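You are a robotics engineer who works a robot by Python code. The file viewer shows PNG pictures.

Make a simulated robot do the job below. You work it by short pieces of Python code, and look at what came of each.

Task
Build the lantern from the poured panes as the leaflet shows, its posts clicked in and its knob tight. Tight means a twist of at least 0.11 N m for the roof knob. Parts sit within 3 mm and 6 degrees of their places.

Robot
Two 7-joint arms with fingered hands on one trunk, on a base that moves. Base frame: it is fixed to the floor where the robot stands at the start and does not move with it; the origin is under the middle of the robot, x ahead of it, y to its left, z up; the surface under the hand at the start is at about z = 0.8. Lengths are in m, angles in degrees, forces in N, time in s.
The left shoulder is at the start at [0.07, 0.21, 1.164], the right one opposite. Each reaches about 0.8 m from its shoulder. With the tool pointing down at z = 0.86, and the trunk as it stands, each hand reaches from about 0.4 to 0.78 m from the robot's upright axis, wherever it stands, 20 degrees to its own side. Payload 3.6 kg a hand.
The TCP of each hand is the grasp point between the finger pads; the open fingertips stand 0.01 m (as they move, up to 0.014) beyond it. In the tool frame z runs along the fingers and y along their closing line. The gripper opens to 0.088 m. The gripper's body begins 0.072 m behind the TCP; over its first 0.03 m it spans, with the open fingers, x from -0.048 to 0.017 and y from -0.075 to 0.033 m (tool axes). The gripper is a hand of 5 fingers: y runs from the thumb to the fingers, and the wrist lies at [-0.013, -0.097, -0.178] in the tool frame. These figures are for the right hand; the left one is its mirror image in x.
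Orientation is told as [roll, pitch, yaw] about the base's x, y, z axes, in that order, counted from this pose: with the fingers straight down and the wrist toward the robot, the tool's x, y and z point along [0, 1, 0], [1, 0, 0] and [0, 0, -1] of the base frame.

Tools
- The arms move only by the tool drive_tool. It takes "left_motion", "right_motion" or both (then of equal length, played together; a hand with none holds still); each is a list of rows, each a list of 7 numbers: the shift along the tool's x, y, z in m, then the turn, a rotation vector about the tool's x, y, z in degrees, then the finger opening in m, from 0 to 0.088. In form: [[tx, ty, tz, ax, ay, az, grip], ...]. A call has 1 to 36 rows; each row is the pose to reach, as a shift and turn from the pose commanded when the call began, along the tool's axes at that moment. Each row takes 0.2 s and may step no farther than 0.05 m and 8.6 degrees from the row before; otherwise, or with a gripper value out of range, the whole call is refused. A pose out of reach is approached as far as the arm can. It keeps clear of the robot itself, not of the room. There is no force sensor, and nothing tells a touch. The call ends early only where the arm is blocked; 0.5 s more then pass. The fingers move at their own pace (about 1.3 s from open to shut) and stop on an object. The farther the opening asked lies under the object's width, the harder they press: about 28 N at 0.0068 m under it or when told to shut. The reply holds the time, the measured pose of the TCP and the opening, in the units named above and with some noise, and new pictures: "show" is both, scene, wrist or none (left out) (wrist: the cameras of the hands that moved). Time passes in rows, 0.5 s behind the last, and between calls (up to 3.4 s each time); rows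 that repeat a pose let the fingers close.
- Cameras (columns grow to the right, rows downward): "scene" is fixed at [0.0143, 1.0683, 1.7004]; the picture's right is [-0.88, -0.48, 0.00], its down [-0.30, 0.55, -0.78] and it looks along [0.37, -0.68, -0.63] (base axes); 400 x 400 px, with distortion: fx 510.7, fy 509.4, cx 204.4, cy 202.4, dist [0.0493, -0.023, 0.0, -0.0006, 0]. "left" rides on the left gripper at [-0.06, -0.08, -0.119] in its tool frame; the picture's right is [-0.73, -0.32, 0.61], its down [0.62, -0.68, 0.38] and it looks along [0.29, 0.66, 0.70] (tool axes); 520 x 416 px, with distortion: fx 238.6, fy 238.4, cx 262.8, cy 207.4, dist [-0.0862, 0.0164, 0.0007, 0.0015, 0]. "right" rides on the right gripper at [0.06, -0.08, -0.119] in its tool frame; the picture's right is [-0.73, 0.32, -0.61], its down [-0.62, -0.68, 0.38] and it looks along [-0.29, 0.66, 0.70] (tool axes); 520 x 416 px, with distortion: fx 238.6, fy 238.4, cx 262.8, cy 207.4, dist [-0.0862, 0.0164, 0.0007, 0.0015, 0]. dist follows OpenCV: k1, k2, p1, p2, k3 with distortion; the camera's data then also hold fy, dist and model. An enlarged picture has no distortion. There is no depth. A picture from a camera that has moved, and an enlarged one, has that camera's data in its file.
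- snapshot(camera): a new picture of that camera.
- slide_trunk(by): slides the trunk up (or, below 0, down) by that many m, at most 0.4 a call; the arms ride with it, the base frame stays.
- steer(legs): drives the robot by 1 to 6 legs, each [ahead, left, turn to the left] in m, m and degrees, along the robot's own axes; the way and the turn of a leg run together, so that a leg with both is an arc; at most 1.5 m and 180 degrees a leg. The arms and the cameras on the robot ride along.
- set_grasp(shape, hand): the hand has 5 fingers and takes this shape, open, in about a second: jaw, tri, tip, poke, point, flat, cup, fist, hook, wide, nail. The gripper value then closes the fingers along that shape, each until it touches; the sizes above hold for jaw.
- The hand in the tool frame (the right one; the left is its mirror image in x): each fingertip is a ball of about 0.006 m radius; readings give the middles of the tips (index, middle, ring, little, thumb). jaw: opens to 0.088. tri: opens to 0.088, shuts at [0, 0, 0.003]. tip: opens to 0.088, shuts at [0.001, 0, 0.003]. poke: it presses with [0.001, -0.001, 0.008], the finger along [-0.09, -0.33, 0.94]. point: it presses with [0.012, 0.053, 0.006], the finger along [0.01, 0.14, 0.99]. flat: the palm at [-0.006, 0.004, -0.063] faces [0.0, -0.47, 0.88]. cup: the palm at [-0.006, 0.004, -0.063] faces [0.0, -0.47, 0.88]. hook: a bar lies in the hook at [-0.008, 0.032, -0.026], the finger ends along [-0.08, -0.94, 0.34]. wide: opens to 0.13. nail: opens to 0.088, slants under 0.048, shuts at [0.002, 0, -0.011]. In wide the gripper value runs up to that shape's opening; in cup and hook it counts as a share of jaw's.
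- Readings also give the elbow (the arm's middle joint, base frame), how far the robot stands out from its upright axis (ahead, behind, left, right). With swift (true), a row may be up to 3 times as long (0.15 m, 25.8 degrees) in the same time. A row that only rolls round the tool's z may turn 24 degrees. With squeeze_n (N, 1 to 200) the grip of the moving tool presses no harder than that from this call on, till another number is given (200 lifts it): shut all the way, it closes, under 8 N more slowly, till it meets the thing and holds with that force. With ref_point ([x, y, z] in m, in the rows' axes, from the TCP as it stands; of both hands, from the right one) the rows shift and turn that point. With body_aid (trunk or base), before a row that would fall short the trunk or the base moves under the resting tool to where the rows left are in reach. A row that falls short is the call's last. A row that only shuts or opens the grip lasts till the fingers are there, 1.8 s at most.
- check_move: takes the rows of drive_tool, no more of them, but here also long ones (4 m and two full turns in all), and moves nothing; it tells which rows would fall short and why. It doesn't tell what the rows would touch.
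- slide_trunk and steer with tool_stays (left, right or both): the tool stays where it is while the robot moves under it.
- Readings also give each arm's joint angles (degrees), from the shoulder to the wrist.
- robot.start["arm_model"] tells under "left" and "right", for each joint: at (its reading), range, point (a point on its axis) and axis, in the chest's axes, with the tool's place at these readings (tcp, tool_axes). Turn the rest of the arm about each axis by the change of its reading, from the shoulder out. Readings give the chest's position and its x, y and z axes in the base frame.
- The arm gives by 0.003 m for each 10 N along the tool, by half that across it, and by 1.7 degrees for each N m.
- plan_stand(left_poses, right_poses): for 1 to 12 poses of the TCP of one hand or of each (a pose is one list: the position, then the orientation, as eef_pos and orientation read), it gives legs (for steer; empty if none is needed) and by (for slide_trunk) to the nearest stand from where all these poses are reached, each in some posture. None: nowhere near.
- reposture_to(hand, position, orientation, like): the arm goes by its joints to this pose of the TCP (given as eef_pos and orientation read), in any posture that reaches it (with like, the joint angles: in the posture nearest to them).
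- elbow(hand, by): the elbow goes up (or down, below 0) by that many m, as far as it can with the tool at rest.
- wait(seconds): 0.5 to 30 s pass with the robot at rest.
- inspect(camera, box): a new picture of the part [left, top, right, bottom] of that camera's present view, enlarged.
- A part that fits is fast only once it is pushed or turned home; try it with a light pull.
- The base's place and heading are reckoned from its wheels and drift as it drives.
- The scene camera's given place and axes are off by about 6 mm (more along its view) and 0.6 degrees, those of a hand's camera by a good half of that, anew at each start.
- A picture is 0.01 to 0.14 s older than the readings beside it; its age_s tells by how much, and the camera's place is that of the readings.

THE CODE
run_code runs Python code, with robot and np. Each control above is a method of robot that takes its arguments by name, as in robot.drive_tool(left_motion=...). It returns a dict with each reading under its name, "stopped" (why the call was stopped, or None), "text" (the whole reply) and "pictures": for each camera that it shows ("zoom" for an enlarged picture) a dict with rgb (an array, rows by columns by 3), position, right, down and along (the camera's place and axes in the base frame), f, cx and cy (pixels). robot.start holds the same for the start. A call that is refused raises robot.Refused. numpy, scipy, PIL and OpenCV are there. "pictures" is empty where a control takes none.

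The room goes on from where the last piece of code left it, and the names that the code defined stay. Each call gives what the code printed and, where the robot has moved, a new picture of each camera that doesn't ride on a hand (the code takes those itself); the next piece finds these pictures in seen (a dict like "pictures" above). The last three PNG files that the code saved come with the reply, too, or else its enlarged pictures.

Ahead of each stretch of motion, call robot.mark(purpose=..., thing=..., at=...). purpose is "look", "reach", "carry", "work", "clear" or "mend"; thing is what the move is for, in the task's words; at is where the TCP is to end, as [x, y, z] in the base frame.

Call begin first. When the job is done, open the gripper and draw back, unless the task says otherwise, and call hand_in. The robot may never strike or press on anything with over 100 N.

Request:
begin()

```text
The code runs in /workdir/runs/start0.
clock: 0.0
left_eef_pos: [0.3516, 0.4464, 1.0892]
left_orientation: [-0.2, 0.0, 0.0]
left_width: 0.0876
left_shape: jaw
left_fingertips: [[-0.0052, 0.0493, 0.0016], [0.0084, 0.0497, 0.0027], [0.0236, 0.0497, -0.0002], [0.0357, 0.0475, -0.0165], [0.0, -0.0502, 0.0008]]
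left_joint angles: [48.0, 126.3, -45.1, 125.8, 107.7, -46.7, 10.4]
left_elbow: [-0.0423, 0.473, 1.2896]
right_eef_pos: [0.4704, 0.0599, 1.1245]
right_orientation: [0.0, 0.0, -0.1]
right_width: 0.0875
right_shape: jaw
right_fingertips: [[0.005, 0.0485, 0.0019], [-0.0089, 0.0502, 0.0029], [-0.0222, 0.0495, -0.0007], [-0.0366, 0.0478, -0.0156], [0.0006, -0.0503, 0.0008]]
right_joint angles: [123.8, 11.4, -99.5, 102.9, 84.5, -80.8, 92.3]
right_elbow: [0.3265, -0.2437, 1.3319]
trunk travel left (down, up): [-0.7, 0.24]
robot x, y, heading: [-0.0002, -0.0011, -0.2]
stands out: [0.534, 0.267, 0.542, 0.295]
chest position: [0.0028, 0.0023, 1.1643]
chest axes: [[1.0, 0.0, -0.0017], [0.0, 1.0, -0.0016], [0.0017, 0.0016, 1.0]]
at 0 s; pictures: scene
```

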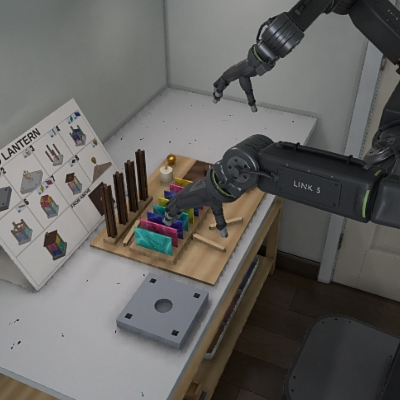

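```python
from PIL import Image
import json
def save(p,name,scale=1):
    im=Image.fromarray(np.asarray(p['rgb']).astype(np.uint8))
    if scale!=1: im=im.resize((int(im.width*scale),int(im.height*scale)),Image.LANCZOS)
    im.save(name)
print(robot.start.keys())
print(robot.start['arm_model'])
r=robot.inspect(camera='scene',box=[0,90,130,300]); p=r['pictures']['zoom']; print(p['rgb'].shape, {k:v for k,v in p.items() if k!='rgb'}); save(p,'leaf.png')
L0=robot.snapshot(camera='left')['pictures']['left']; save(L0,'l0.png',2)
R0=robot.snapshot(camera='right')['pictures']['right']; save(R0,'r0.png',2)
print({k:v for k,v in L0.items() if k!='rgb'})
print({k:v for k,v in R0.items() if k!='rgb'})
```

```text
dict_keys(['stopped', 'text', 'clock', 'left_eef_pos', 'left_orientation', 'left_width', 'left_shape', 'left_fingertips', 'left_joint angles', 'left_elbow', 'right_eef_pos', 'right_orientation', 'right_width', 'right_shape', 'right_fingertips', 'right_joint angles', 'right_elbow', 'trunk travel left (down, up)', 'robot x, y, heading', 'stands out', 'chest position', 'chest axes', 'pictures', 'arm_model'])
{'left': {'at': [47.98, 126.25, -45.09, 125.77, 107.72, -46.69, 10.39], 'range': [[-66.0, 170.0], [-23.0, 147.0], [-147.0, 147.0], [2.0, 144.0], [-164.0, 164.0], [-81.0, 81.0], [-172.0, 172.0]], 'point': [[0.068, 0.1405, 0.0005], [0.068, 0.2084, 0.0006], [0.0275, 0.2826, 0.0371], [-0.0409, 0.4678, 0.1264], [0.0558, 0.4817, 0.1275], [0.2508, 0.4556, 0.1049], [0.284, 0.4557, 0.061]], 'axis': [[0.0, -1.0, -0.0016], [0.6681, -0.0012, 0.7441], [0.44, -0.8058, -0.3964], [-0.0495, 0.419, -0.9067], [-0.9847, 0.1315, 0.1145], [-0.1442, -0.9833, -0.1108], [-0.6041, -0.0012, 0.7969]], 'slides': [False, False, False, False, False, False, False], 'tcp': [0.3481, 0.4433, -0.0727], 'tool_axes':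 [[0.0005, 1.0, 0.002], [1.0, -0.0006, 0.0029], [0.0029, 0.002, -1.0]]}, 'right': {'at': [123.78, 11.38, -99.49, 102.87, 84.54, -80.82, 92.34], 'range': [[-66.0, 170.0], [-23.0, 147.0], [-147.0, 147.0], [2.0, 144.0], [-164.0, 164.0], [-81.0, 81.0], [-172.0, 172.0]], 'point': [[0.068, -0.1442, 0.0], [0.068, -0.2122, -0.0001], [0.1429, -0.2304, 0.0502], [0.3251, -0.2448, 0.1667], [0.3559, -0.1522, 0.1682], [0.369, 0.0432, 0.139], [0.4022, 0.0433, 0.0951]], 'axis': [[0.0, -1.0, -0.0016], [0.5575, 0.0013, -0.8302], [0.8139, -0.1982, 0.5462], [-0.5228, 0.1603, 0.8372], [0.0659, 0.9868, -0.1478], [0.7963, 0.0373, 0.6038], [0.6042, 0.0021, -0.7969]], 'slides': [False, False, False, False, False, False, False], 'tcp': [0.4664, 0.0563, -0.0385], 'tool_axes': [[0.0016, 1.0, 0.0038], [1.0, -0.0016, 0.0029], [0.0029, 0.0038, -1.0]]}}
(400, 400, 3) {'position': array([0.0143, 1.0683, 1.7004]), 'right': array([-0.8768, -0.4809,  0.    ]), 'down': array([-0.3031,  0.5526, -0.7764]), 'along': array([ 0.3734, -0.6807, -0.6302]), 'f': 973.3, 'cx': 389.4, 'cy': 213.9, 'age_s': 0.033}
{'position': array([0.2726, 0.387 , 1.2076]), 'right': array([-0.3234, -0.7269, -0.6058]), 'down': array([-0.6812,  0.6232, -0.3841]), 'along': array([ 0.6568,  0.2884, -0.6968]), 'f': 238.6, 'cx': 262.8, 'cy': 207.4, 'fy': 238.4, 'dist': array([-0.0862,  0.0164,  0.0007,  0.0015,  0.    ]), 'model': 'radial', 'age_s': 0.032}
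{'position': array([0.3913, 0.1203, 1.2423]), 'right': array([ 0.3207, -0.7266,  0.6077]), 'down': array([-0.6822, -0.6222, -0.3839]), 'along': array([ 0.657 , -0.2915, -0.6952]), 'f': 238.6, 'cx': 262.8, 'cy': 207.4, 'fy': 238.4, 'dist': array([-0.0862,  0.0164,  0.0007,  0.0015,  0.    ]), 'model': 'radial', 'age_s': 0.021}
at 0 s; pictures: leaf.png, l0.png, r0.png
```

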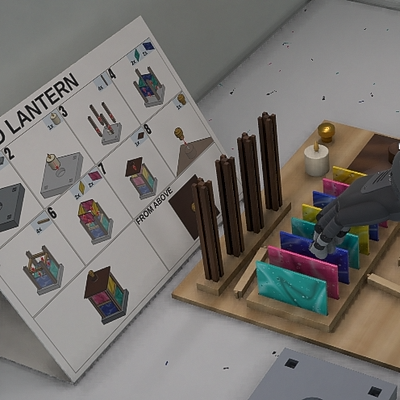

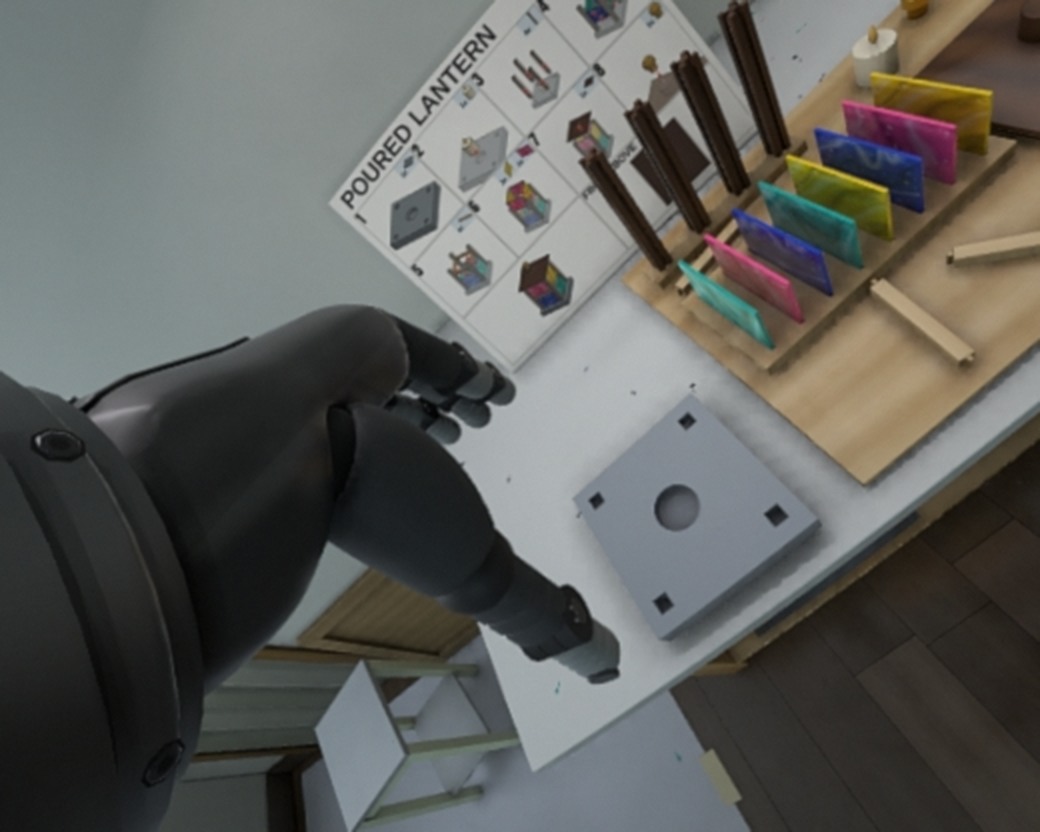

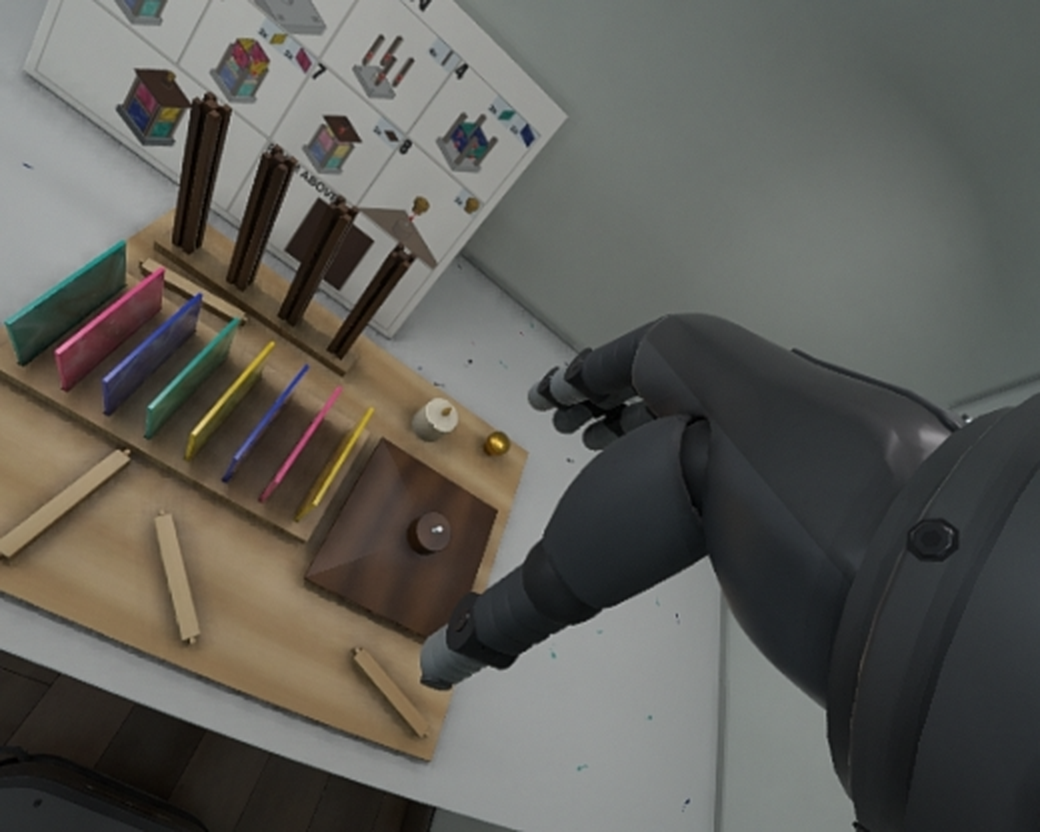

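```python
def zoom(cam,box,name=None,scale=2):
    p=robot.inspect(camera=cam,box=[int(b) for b in box])['pictures']['zoom']
    if name: save(p,name,scale)
    return p
a=zoom('left',[160,0,360,180],'a.png')
print(a['rgb'].shape,{k:v for k,v in a.items() if k!='rgb'})
b=zoom('right',[90,0,290,150],'b.png')
c=zoom('scene',[0,100,110,210],'c.png')
```

```text
(417, 520, 3) {'position': array([0.2726, 0.387 , 1.2076]), 'right': array([-0.3234, -0.7269, -0.6058]), 'down': array([-0.6812,  0.6232, -0.3841]), 'along': array([ 0.6568,  0.2884, -0.6968]), 'f': 502.9, 'cx': 267.7, 'cy': 475.0, 'age_s': 0.032}
at 0 s; pictures: a.png, b.png, c.png
```

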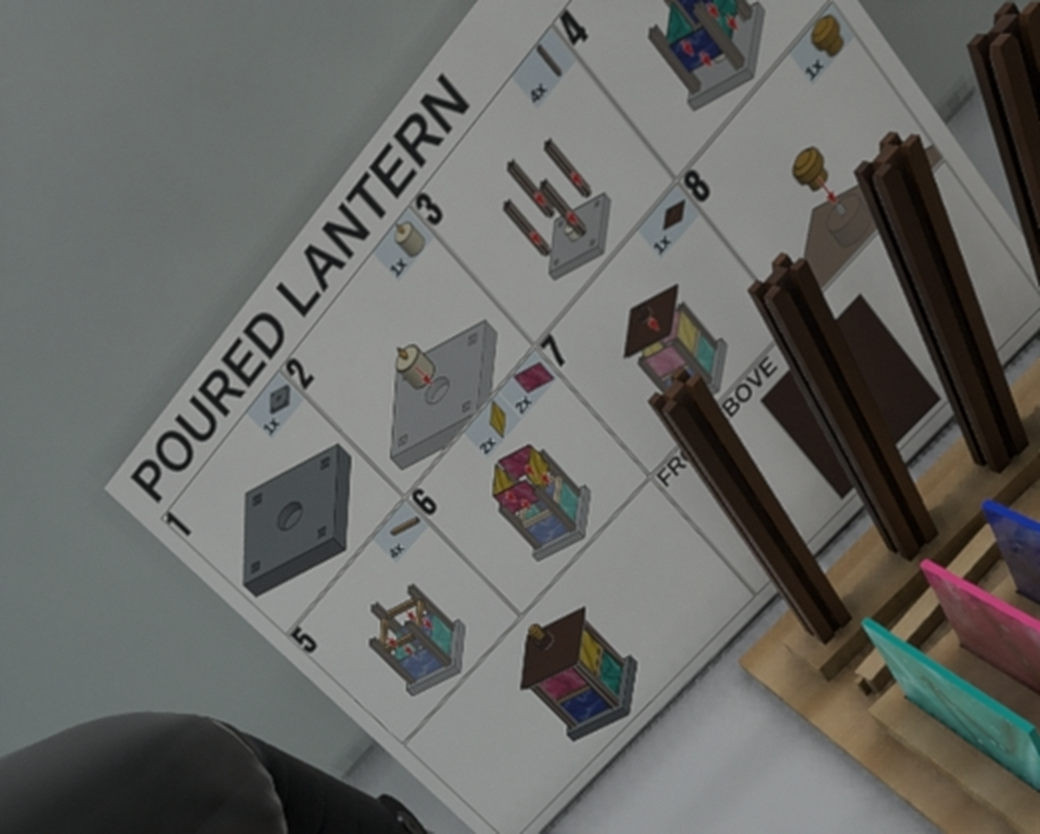

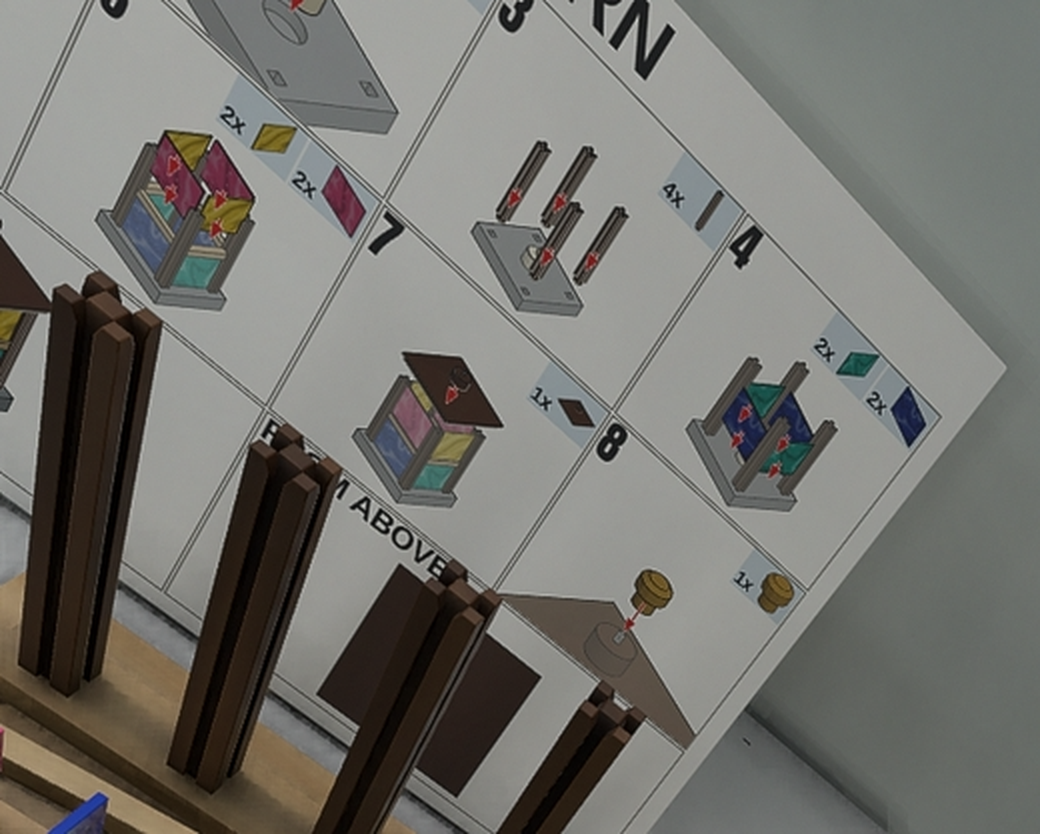

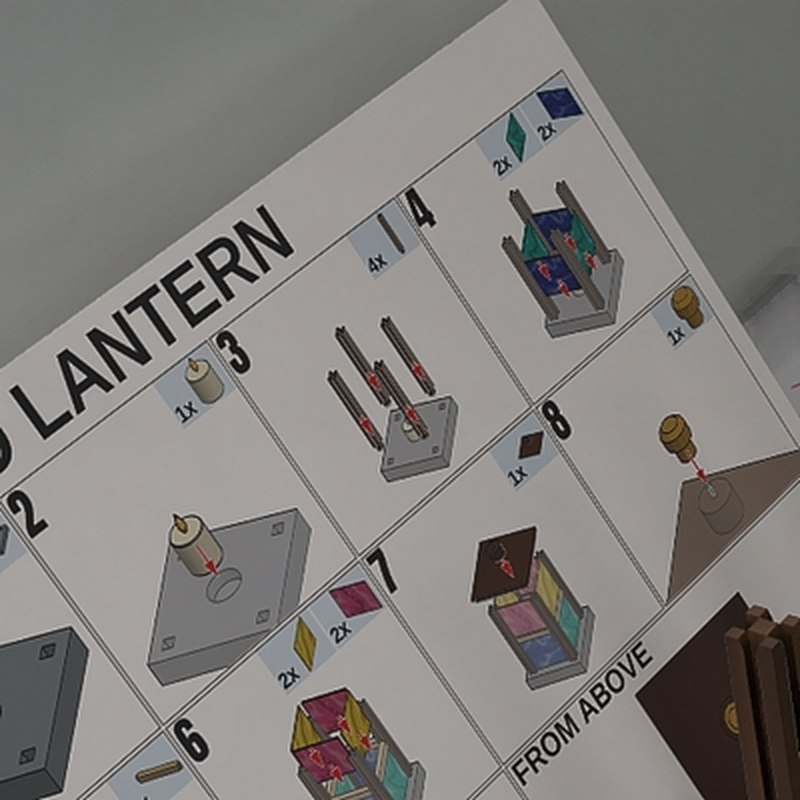

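```python
import cv2
def rot(p,ang,name,scale=2):
    im=Image.fromarray(np.asarray(p['rgb']).astype(np.uint8)); im=im.resize((int(im.width*scale),int(im.height*scale)),Image.LANCZOS)
    im=im.rotate(ang,resample=Image.BICUBIC,expand=False); im.save(name)
a=zoom('scene',[0,195,66,261]); rot(a,-35,'a.png',2.5)
a=zoom('scene',[20,218,86,284]); rot(a,-35,'b.png',2.5)
a=zoom('scene',[10,170,76,236]); rot(a,-35,'c.png',2.5)
```

```text
at 0 s; pictures: a.png, b.png, c.png
```

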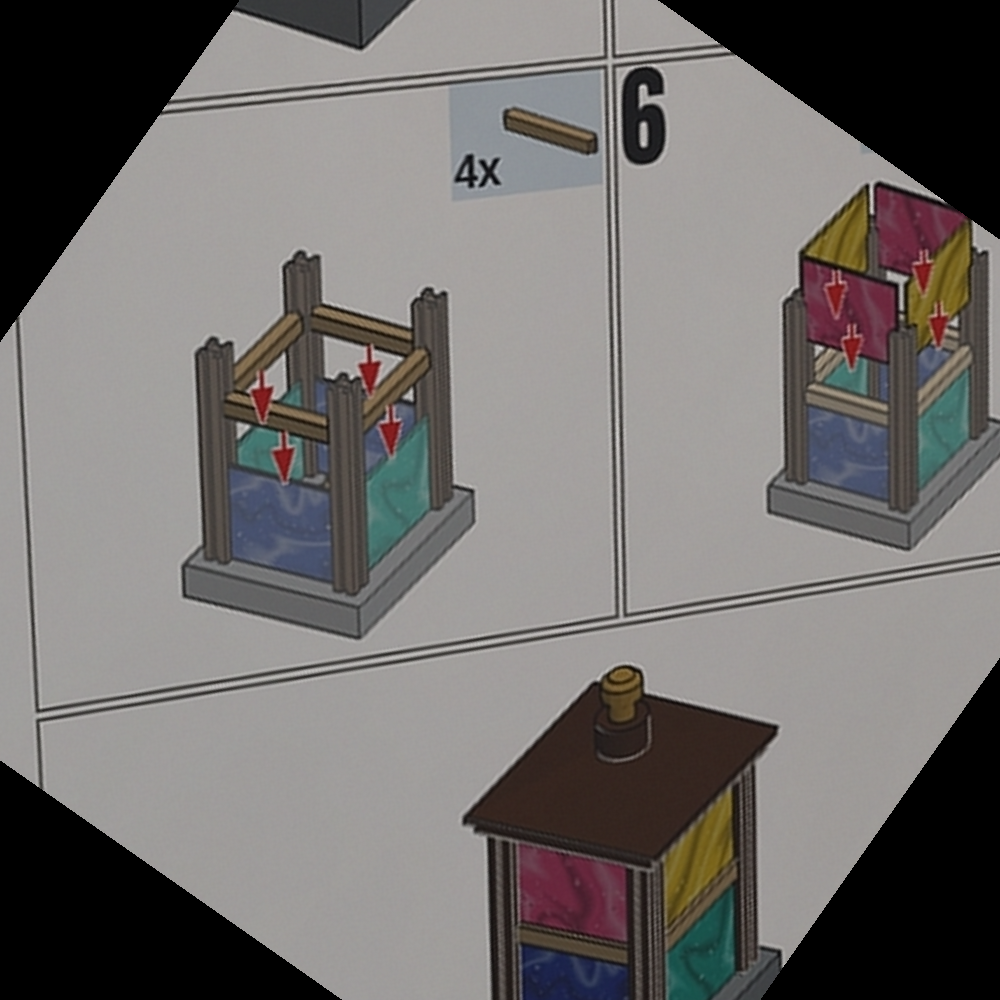

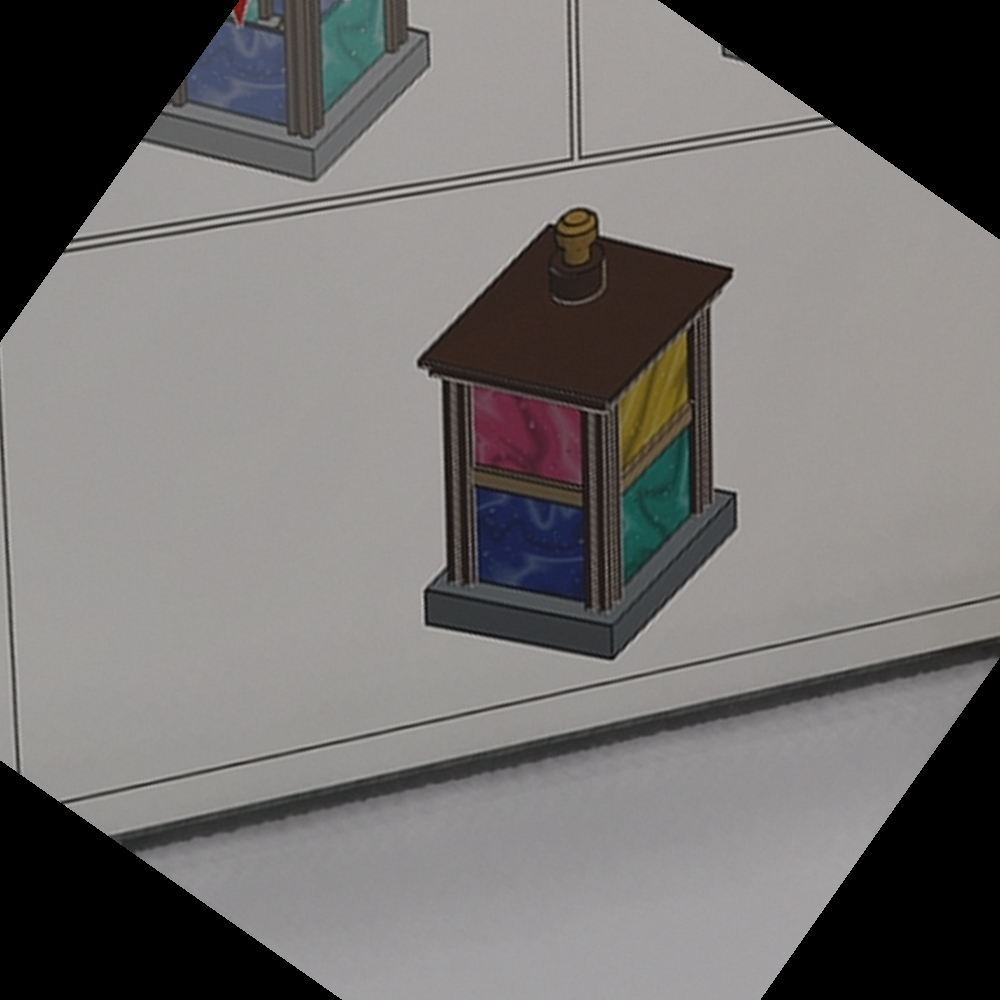

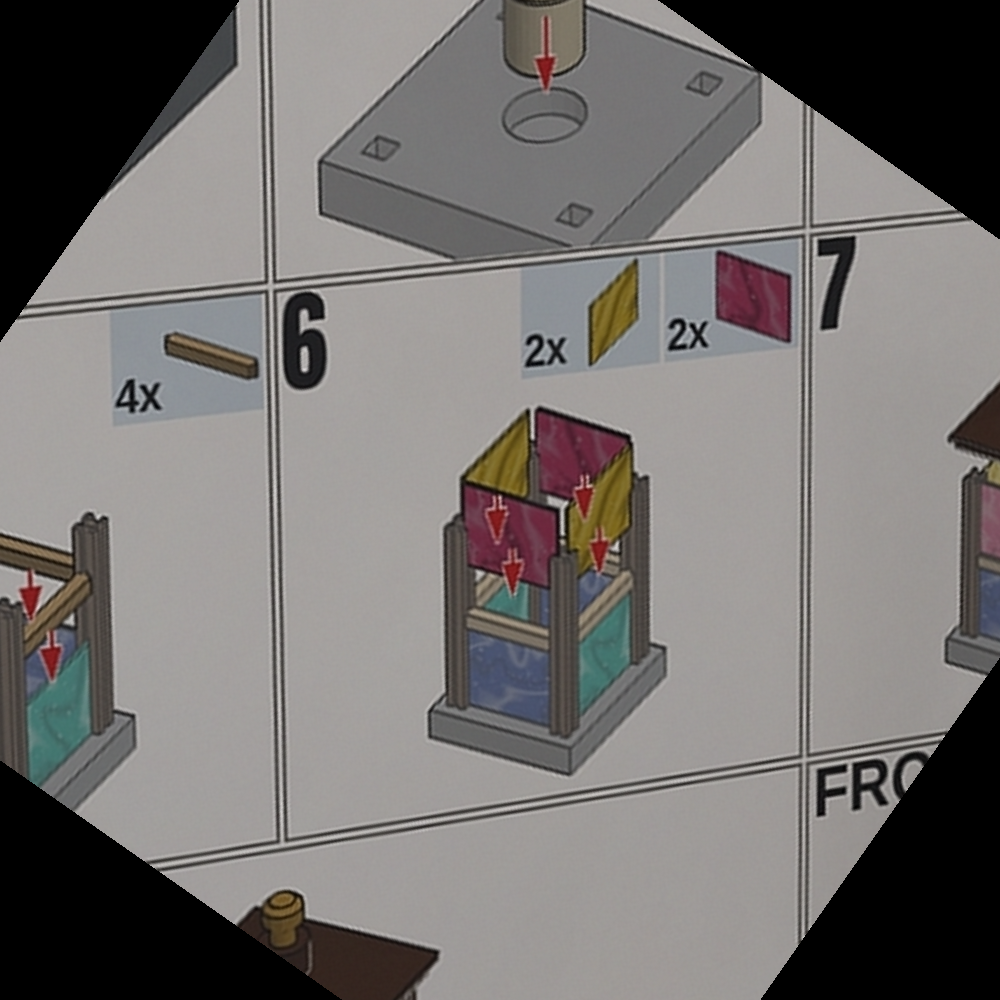

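```python
a=zoom('scene',[110,260,220,360],'a.png',2.5)
a=zoom('scene',[90,140,200,260],'b.png',2.5)
a=zoom('left',[275,185,425,330],'c.png',2)
```

```text
at 0 s; pictures: a.png, b.png, c.png
```

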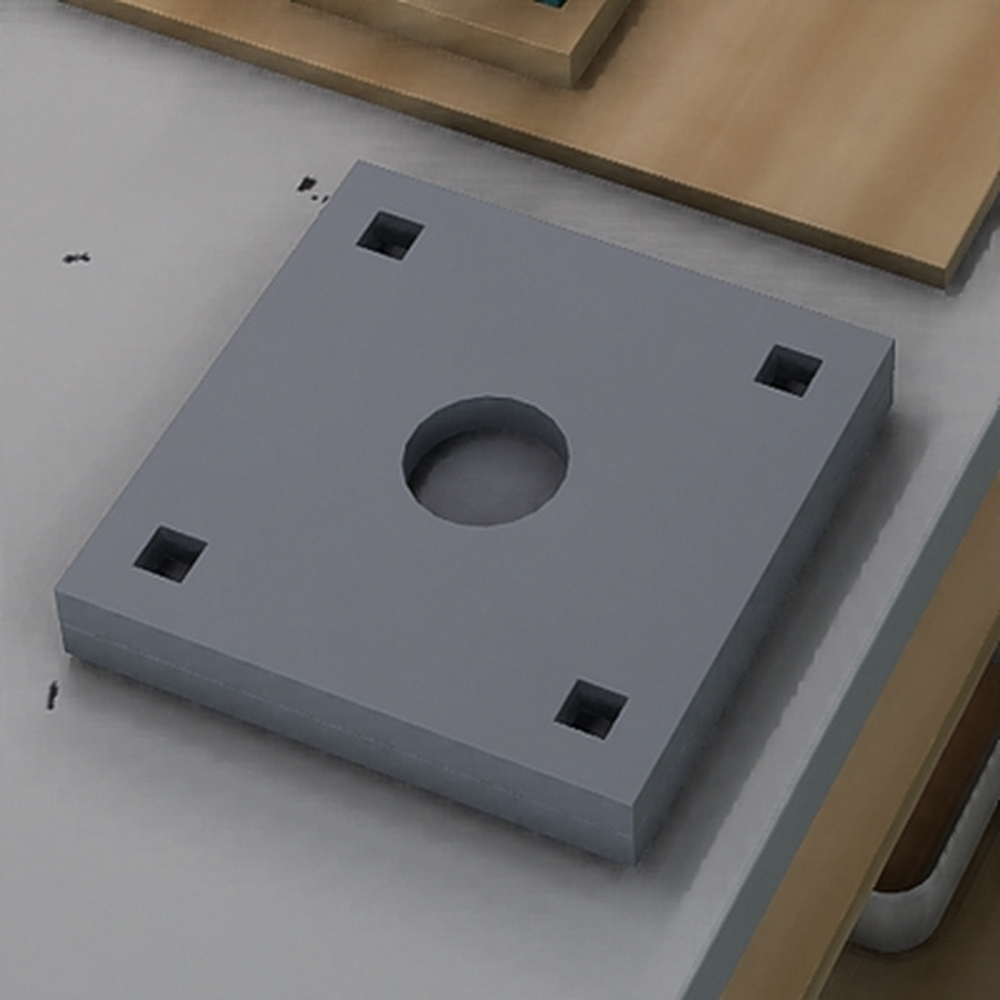

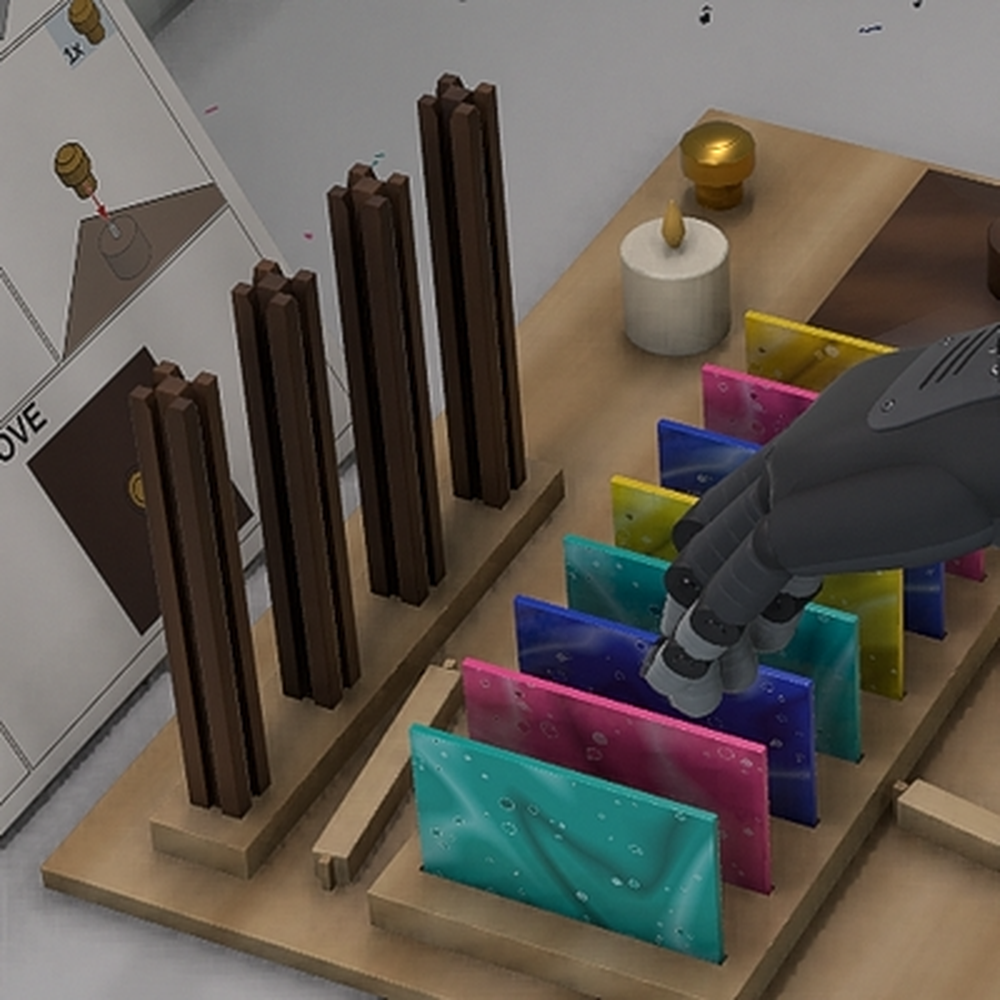

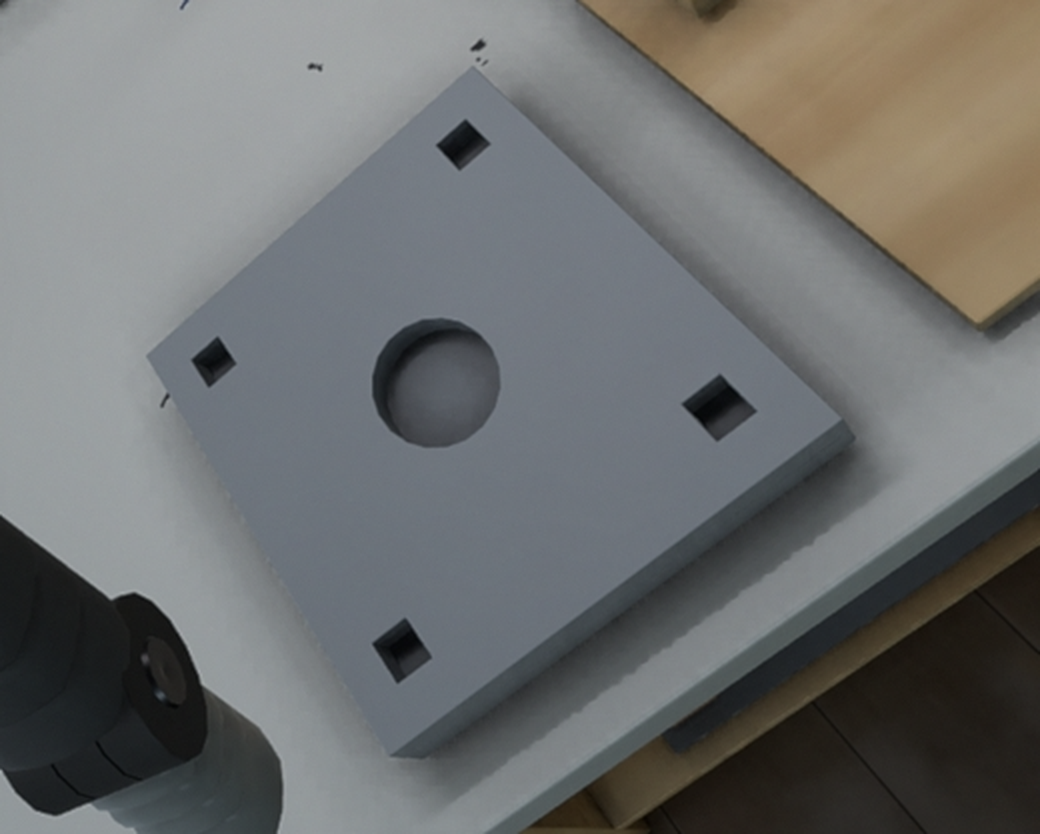

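```python
a=zoom('right',[190,185,277,255],'a.png',2)
a=zoom('right',[140,205,270,330],'b.png',2)
a=zoom('right',[0,210,130,330],'c.png',2)
```

```text
at 0 s; pictures: a.png, b.png, c.png
```

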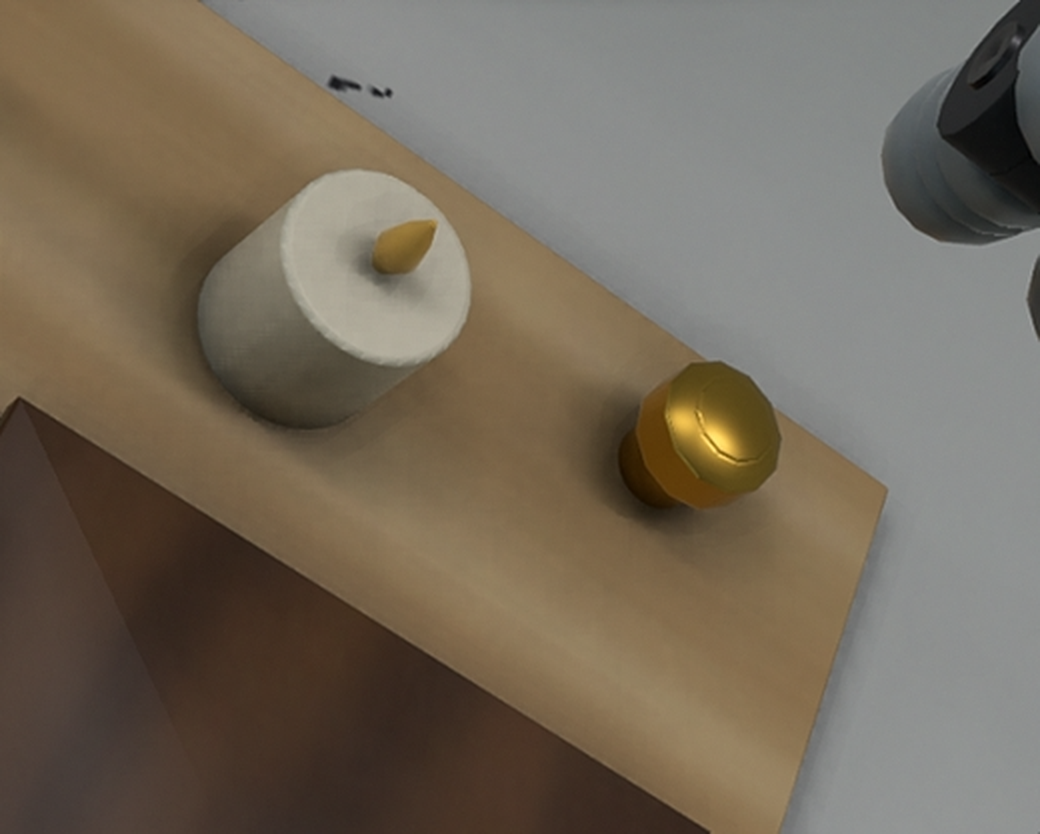

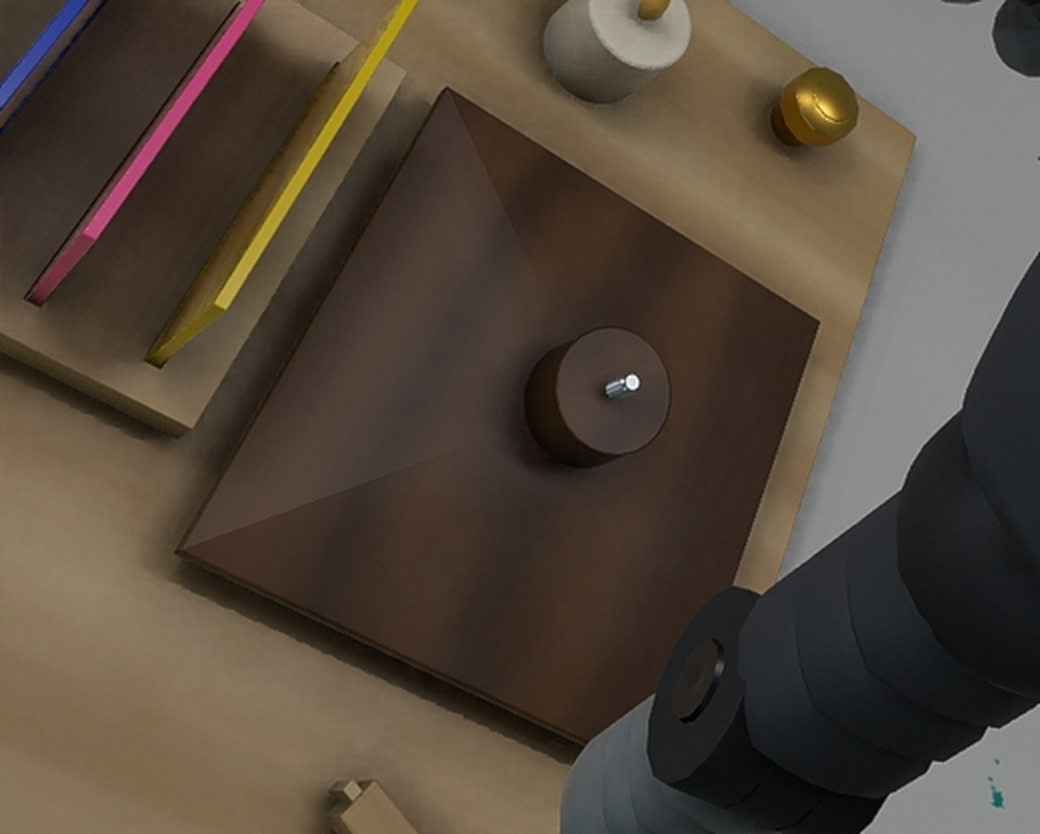

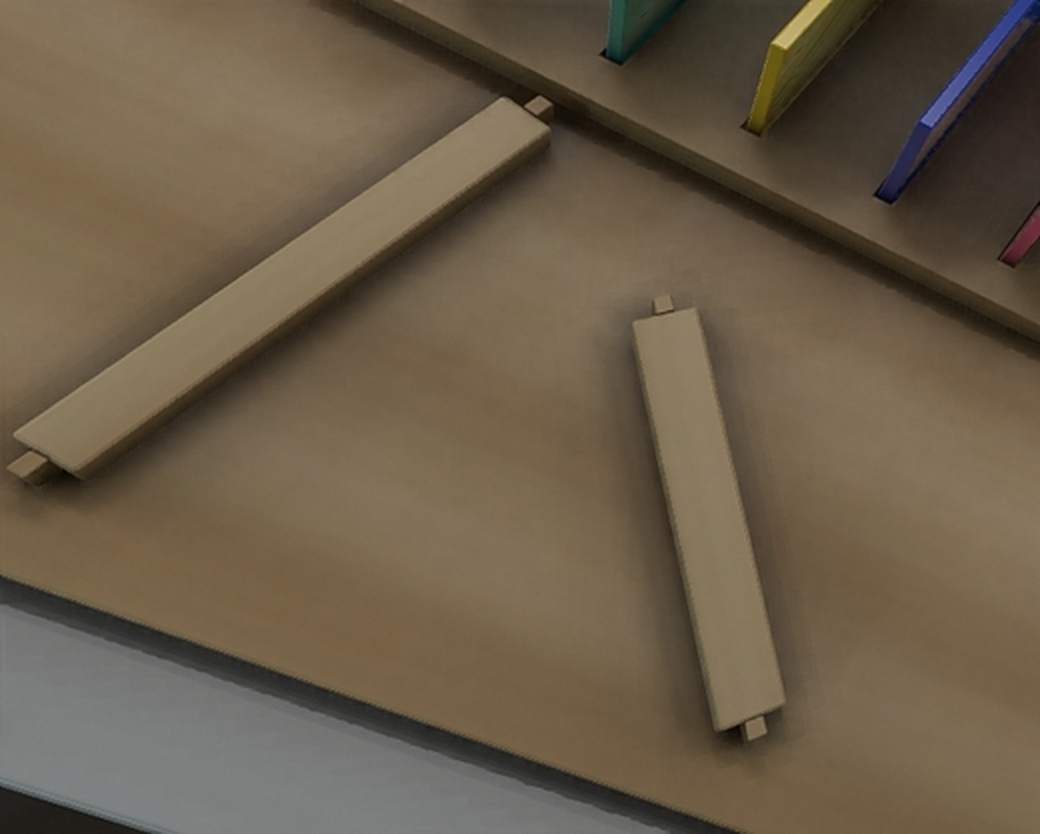

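```python
import time, pickle
from scipy.spatial.transform import Rotation as Rot
from scipy.optimize import least_squares
np.set_printoptions(precision=4,suppress=True,linewidth=160)
t=time.time()
p=zoom('left',[300,200,386,269]); print(time.time()-t,p['f'],p['cx'],p['cy'],p['rgb'].shape)
p=zoom('left',[200,200,286,269]); print(time.time()-t,p['f'],p['cx'],p['cy'],p['rgb'].shape)
p=zoom('left',[400,0,486,69]); print(time.time()-t,p['f'],p['cx'],p['cy'],p['rgb'].shape)
p=zoom('scene',[100,200,166,266]); print(time.time()-t,p['f'],p['cx'],p['cy'],p['rgb'].shape)
r=robot.snapshot(camera='left'); print(r.keys()); print(r['text'])
r=robot.inspect(camera='left',box=[300,200,386,269]); print(r.keys()); print(r['text'])
```

```text
0.8379542827606201 1391.7 -217.2 46.0 (417, 520, 3)
1.363243818283081 1425.5 380.5 44.6 (417, 520, 3)
1.912583589553833 1158.8 -695.8 1129.3 (417, 520, 3)
2.3560211658477783 3091.0 631.1 14.3 (400, 400, 3)
dict_keys(['stopped', 'text', 'taken', 'pictures'])
taken
dict_keys(['stopped', 'text', '5.83 times; it has an f, cx and cy of its own', 'pictures'])
5.83 times; it has an f, cx and cy of its own
at 0 s; pictures: 019_zoom.png, 020_zoom.png, 022_zoom.png
```

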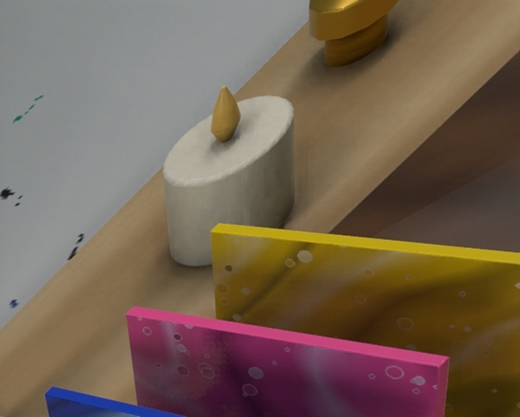

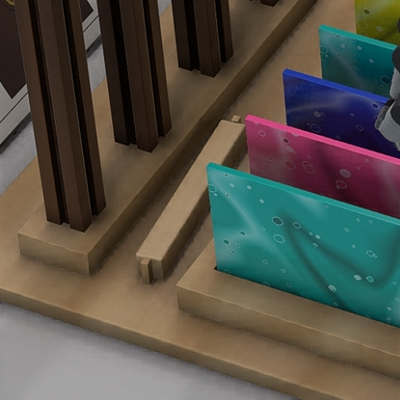

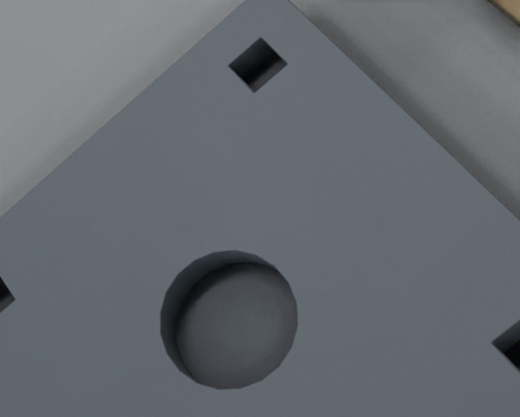

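```python
lib=r'''
import numpy as np, cv2, pickle, time
from PIL import Image, ImageDraw
from scipy.spatial.transform import Rotation as Rot
from scipy.optimize import least_squares
RAW={'scene':dict(fx=510.7,fy=509.4,cx=204.4,cy=202.4,d=np.array([0.0493,-0.023,0,-0.0006,0]),w=400,h=400),
     'left':dict(fx=238.6,fy=238.4,cx=262.8,cy=207.4,d=np.array([-0.0862,0.0164,0.0007,0.0015,0]),w=520,h=416)}
RAW['right']=RAW['left']
def Kraw(c): r=RAW[c]; return np.array([[r['fx'],0,r['cx']],[0,r['fy'],r['cy']],[0,0,1.]])
def orth(M):
    u,s,vt=np.linalg.svd(M); return u@vt
def camR(p): return orth(np.stack([p['right'],p['down'],p['along']],1))
def mosaic(cam,box,F=None,zoomf=6):
    r=RAW[cam]; l,t,rr,b=box
    tw=int(r['w']/zoomf); th=int(r['h']/zoomf)
    if F is None: F=r['fx']*zoomf
    nx=max(1,int(np.ceil((rr-l-tw)/(tw*0.8)))+1); ny=max(1,int(np.ceil((b-t-th)/(th*0.8)))+1)
    tiles=[]
    for y in np.linspace(t,max(t,b-th),ny):
        for x in np.linspace(l,max(l,rr-tw),nx):
            x0=int(np.clip(x,0,r['w']-tw)); y0=int(np.clip(y,0,r['h']-th))
            tiles.append(robot.inspect(camera=cam,box=[x0,y0,x0+tw,y0+th])['pictures']['zoom'])
    ex=[]
    for p in tiles:
        h,w=p['rgb'].shape[:2]
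        ex.append([(0-p['cx'])/p['f'],(0-p['cy'])/p['f'],(w-1-p['cx'])/p['f'],(h-1-p['cy'])/p['f']])
    ex=np.array(ex); x0,y0=ex[:,0].min(),ex[:,1].min(); x1,y1=ex[:,2].max(),ex[:,3].max()
    W=int((x1-x0)*F)+1; H=int((y1-y0)*F)+1; cx=-x0*F; cy=-y0*F
    acc=np.zeros((H,W,3),np.float32); wt=np.zeros((H,W),np.float32)
    for p in tiles:
        h,w=p['rgb'].shape[:2]; s=F/p['f']
        M=np.array([[s,0,cx-s*p['cx']],[0,s,cy-s*p['cy']]])
        wx=np.minimum(np.arange(w),np.arange(w)[::-1]); wy=np.minimum(np.arange(h),np.arange(h)[::-1])
        ww=(np.clip(wy[:,None]-1,0,40)*np.clip(wx[None,:]-1,0,40)).astype(np.float32)
        a=cv2.warpAffine(np.asarray(p['rgb']).astype(np.float32),M,(W,H),flags=cv2.INTER_CUBIC,borderMode=cv2.BORDER_REPLICATE)
        w2=cv2.warpAffine(ww,M,(W,H),flags=cv2.INTER_LINEAR)
        acc+=a*w2[...,None]; wt+=w2
    rgb=np.clip(acc/np.maximum(wt,1e-6)[...,None],0,255).astype(np.uint8)
    p=tiles[0]
    return dict(rgb=rgb,cam=cam,f=F,cx=cx,cy=cy,position=np.mean([q['position'] for q in tiles],0),
                right=np.mean([q['right'] for q in tiles],0),down=np.mean([q['down'] for q in tiles],0),along=np.mean([q['along'] for q in tiles],0),
                spread=np.ptp([q['position'] for q in tiles],axis=0))
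# camera corrections: (rotvec in camera frame [rad], shift in camera frame [m])
CORR={'scene':np.zeros(6),'left':np.zeros(6),'right':np.zeros(6)}
def campose(m,corr=None):
    c=CORR[m['cam']] if corr is None else corr
    R=camR(m); P=np.array(m['position'])+R@c[3:6]; R=R@Rot.from_rotvec(c[:3]).as_matrix()
    if 'adj' in m and corr is None:
        a=m['adj']; P=P+a[3:6]; R=Rot.from_rotvec(a[:3]).as_matrix()@R
    return P,R
def proj(m,X,corr=None):
    P,R=campose(m,corr); X=np.asarray(X,float); q=(X-P)@R
    return np.stack([m['cx']+m['f']*q[...,0]/q[...,2],m['cy']+m['f']*q[...,1]/q[...,2]],-1)
def ray(m,uv,corr=None):
    P,R=campose(m,corr); d=R@np.array([(uv[0]-m['cx'])/m['f'],(uv[1]-m['cy'])/m['f'],1.]); return P,d/np.linalg.norm(d)
def onz(m,uv,z):
    P,d=ray(m,uv); return P+d*(z-P[2])/d[2]
def tri(obs):
    A=np.zeros((3,3)); b=np.zeros(3); rs=[ray(m,uv) for m,uv in obs]
    for P,d in rs:
        M=np.eye(3)-np.outer(d,d); A+=M; b+=M@P
    X=np.linalg.solve(A,b)
    return X,[float(np.linalg.norm(np.cross(X-P,d))) for P,d in rs]
def rawpx(cam,X,pic):
    P,R=campose(dict(pic,cam=cam)); q=(np.atleast_2d(np.asarray(X,float))-P)@R
    uv,_=cv2.projectPoints(q,np.zeros(3),np.zeros(3),Kraw(cam),RAW[cam]['d']); return uv.reshape(-1,2)
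def view(m,box=None,name='a.png',size=1000,grid=50,pts=None,segs=None,gain=1.0,gamma=1.0,ret=False):
    H,W=m['rgb'].shape[:2]
    if box is None: box=[0,0,W,H]
    l,t,r,b=[int(round(v)) for v in box]; s=size/max(r-l,b-t)
    M=np.array([[s,0,-l*s],[0,s,-t*s]])
    im=cv2.warpAffine(m['rgb'],M,(int((r-l)*s),int((b-t)*s)),flags=cv2.INTER_CUBIC if s>1 else cv2.INTER_AREA)
    if gain!=1 or gamma!=1: im=np.clip(255*((im/255.)**gamma)*gain,0,255).astype(np.uint8)
    im=np.ascontiguousarray(im)
    if grid:
        for x in range((l//grid+1)*grid,r,grid):
            X=int(round((x-l)*s)); cv2.line(im,(X,0),(X,8),(255,255,0),1); cv2.putText(im,str(x),(X-14,20),0,0.4,(255,255,0),1,cv2.LINE_AA)
        for y in range((t//grid+1)*grid,b,grid):
            Y=int(round((y-t)*s)); cv2.line(im,(0,Y),(8,Y),(255,255,0),1); cv2.putText(im,str(y),(10,Y+4),0,0.4,(255,255,0),1,cv2.LINE_AA)
    f=lambda u:(int(round((u[0]-l)*s*16)),int(round((u[1]-t)*s*16)))
    if segs is not None:
        for sg in segs:
            col=sg[2] if len(sg)>2 else (0,255,0)
            if np.abs(np.array([sg[0],sg[1]])).max()<2e4: cv2.line(im,f(sg[0]),f(sg[1]),col,1,cv2.LINE_AA,4)
    if pts is not None:
        for u in pts:
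            if np.abs(u).max()<2e4: cv2.circle(im,f(u),40,(255,0,0),1,cv2.LINE_AA,4)
    if ret: return im
    Image.fromarray(im).save(name)
    return (l,t,s)
'''
open('lib1.py','w').write(lib); exec(lib)
t=time.time()
S0=mosaic('scene',[80,130,280,360]); print(time.time()-t,S0['rgb'].shape,S0['spread'])
L0=mosaic('left',[225,0,520,350]); print(time.time()-t,L0['rgb'].shape,L0['spread'])
R0=mosaic('right',[0,30,330,390]); print(time.time()-t,R0['rgb'].shape,R0['spread'])
pickle.dump((S0,L0,R0),open('m0.pkl','wb'))
view(S0,name='a.png',grid=100,size=1100);view(L0,name='b.png',grid=100,size=1100);view(R0,name='c.png',grid=100,size=1100)
```

```text
14.551748991012573 (1379, 1199, 3) [0. 0. 0.]
52.800557136535645 (2361, 1998, 3) [0. 0. 0.]
90.10217380523682 (2456, 2229, 3) [0. 0. 0.]
at 0 s; pictures: a.png, b.png, c.png
```

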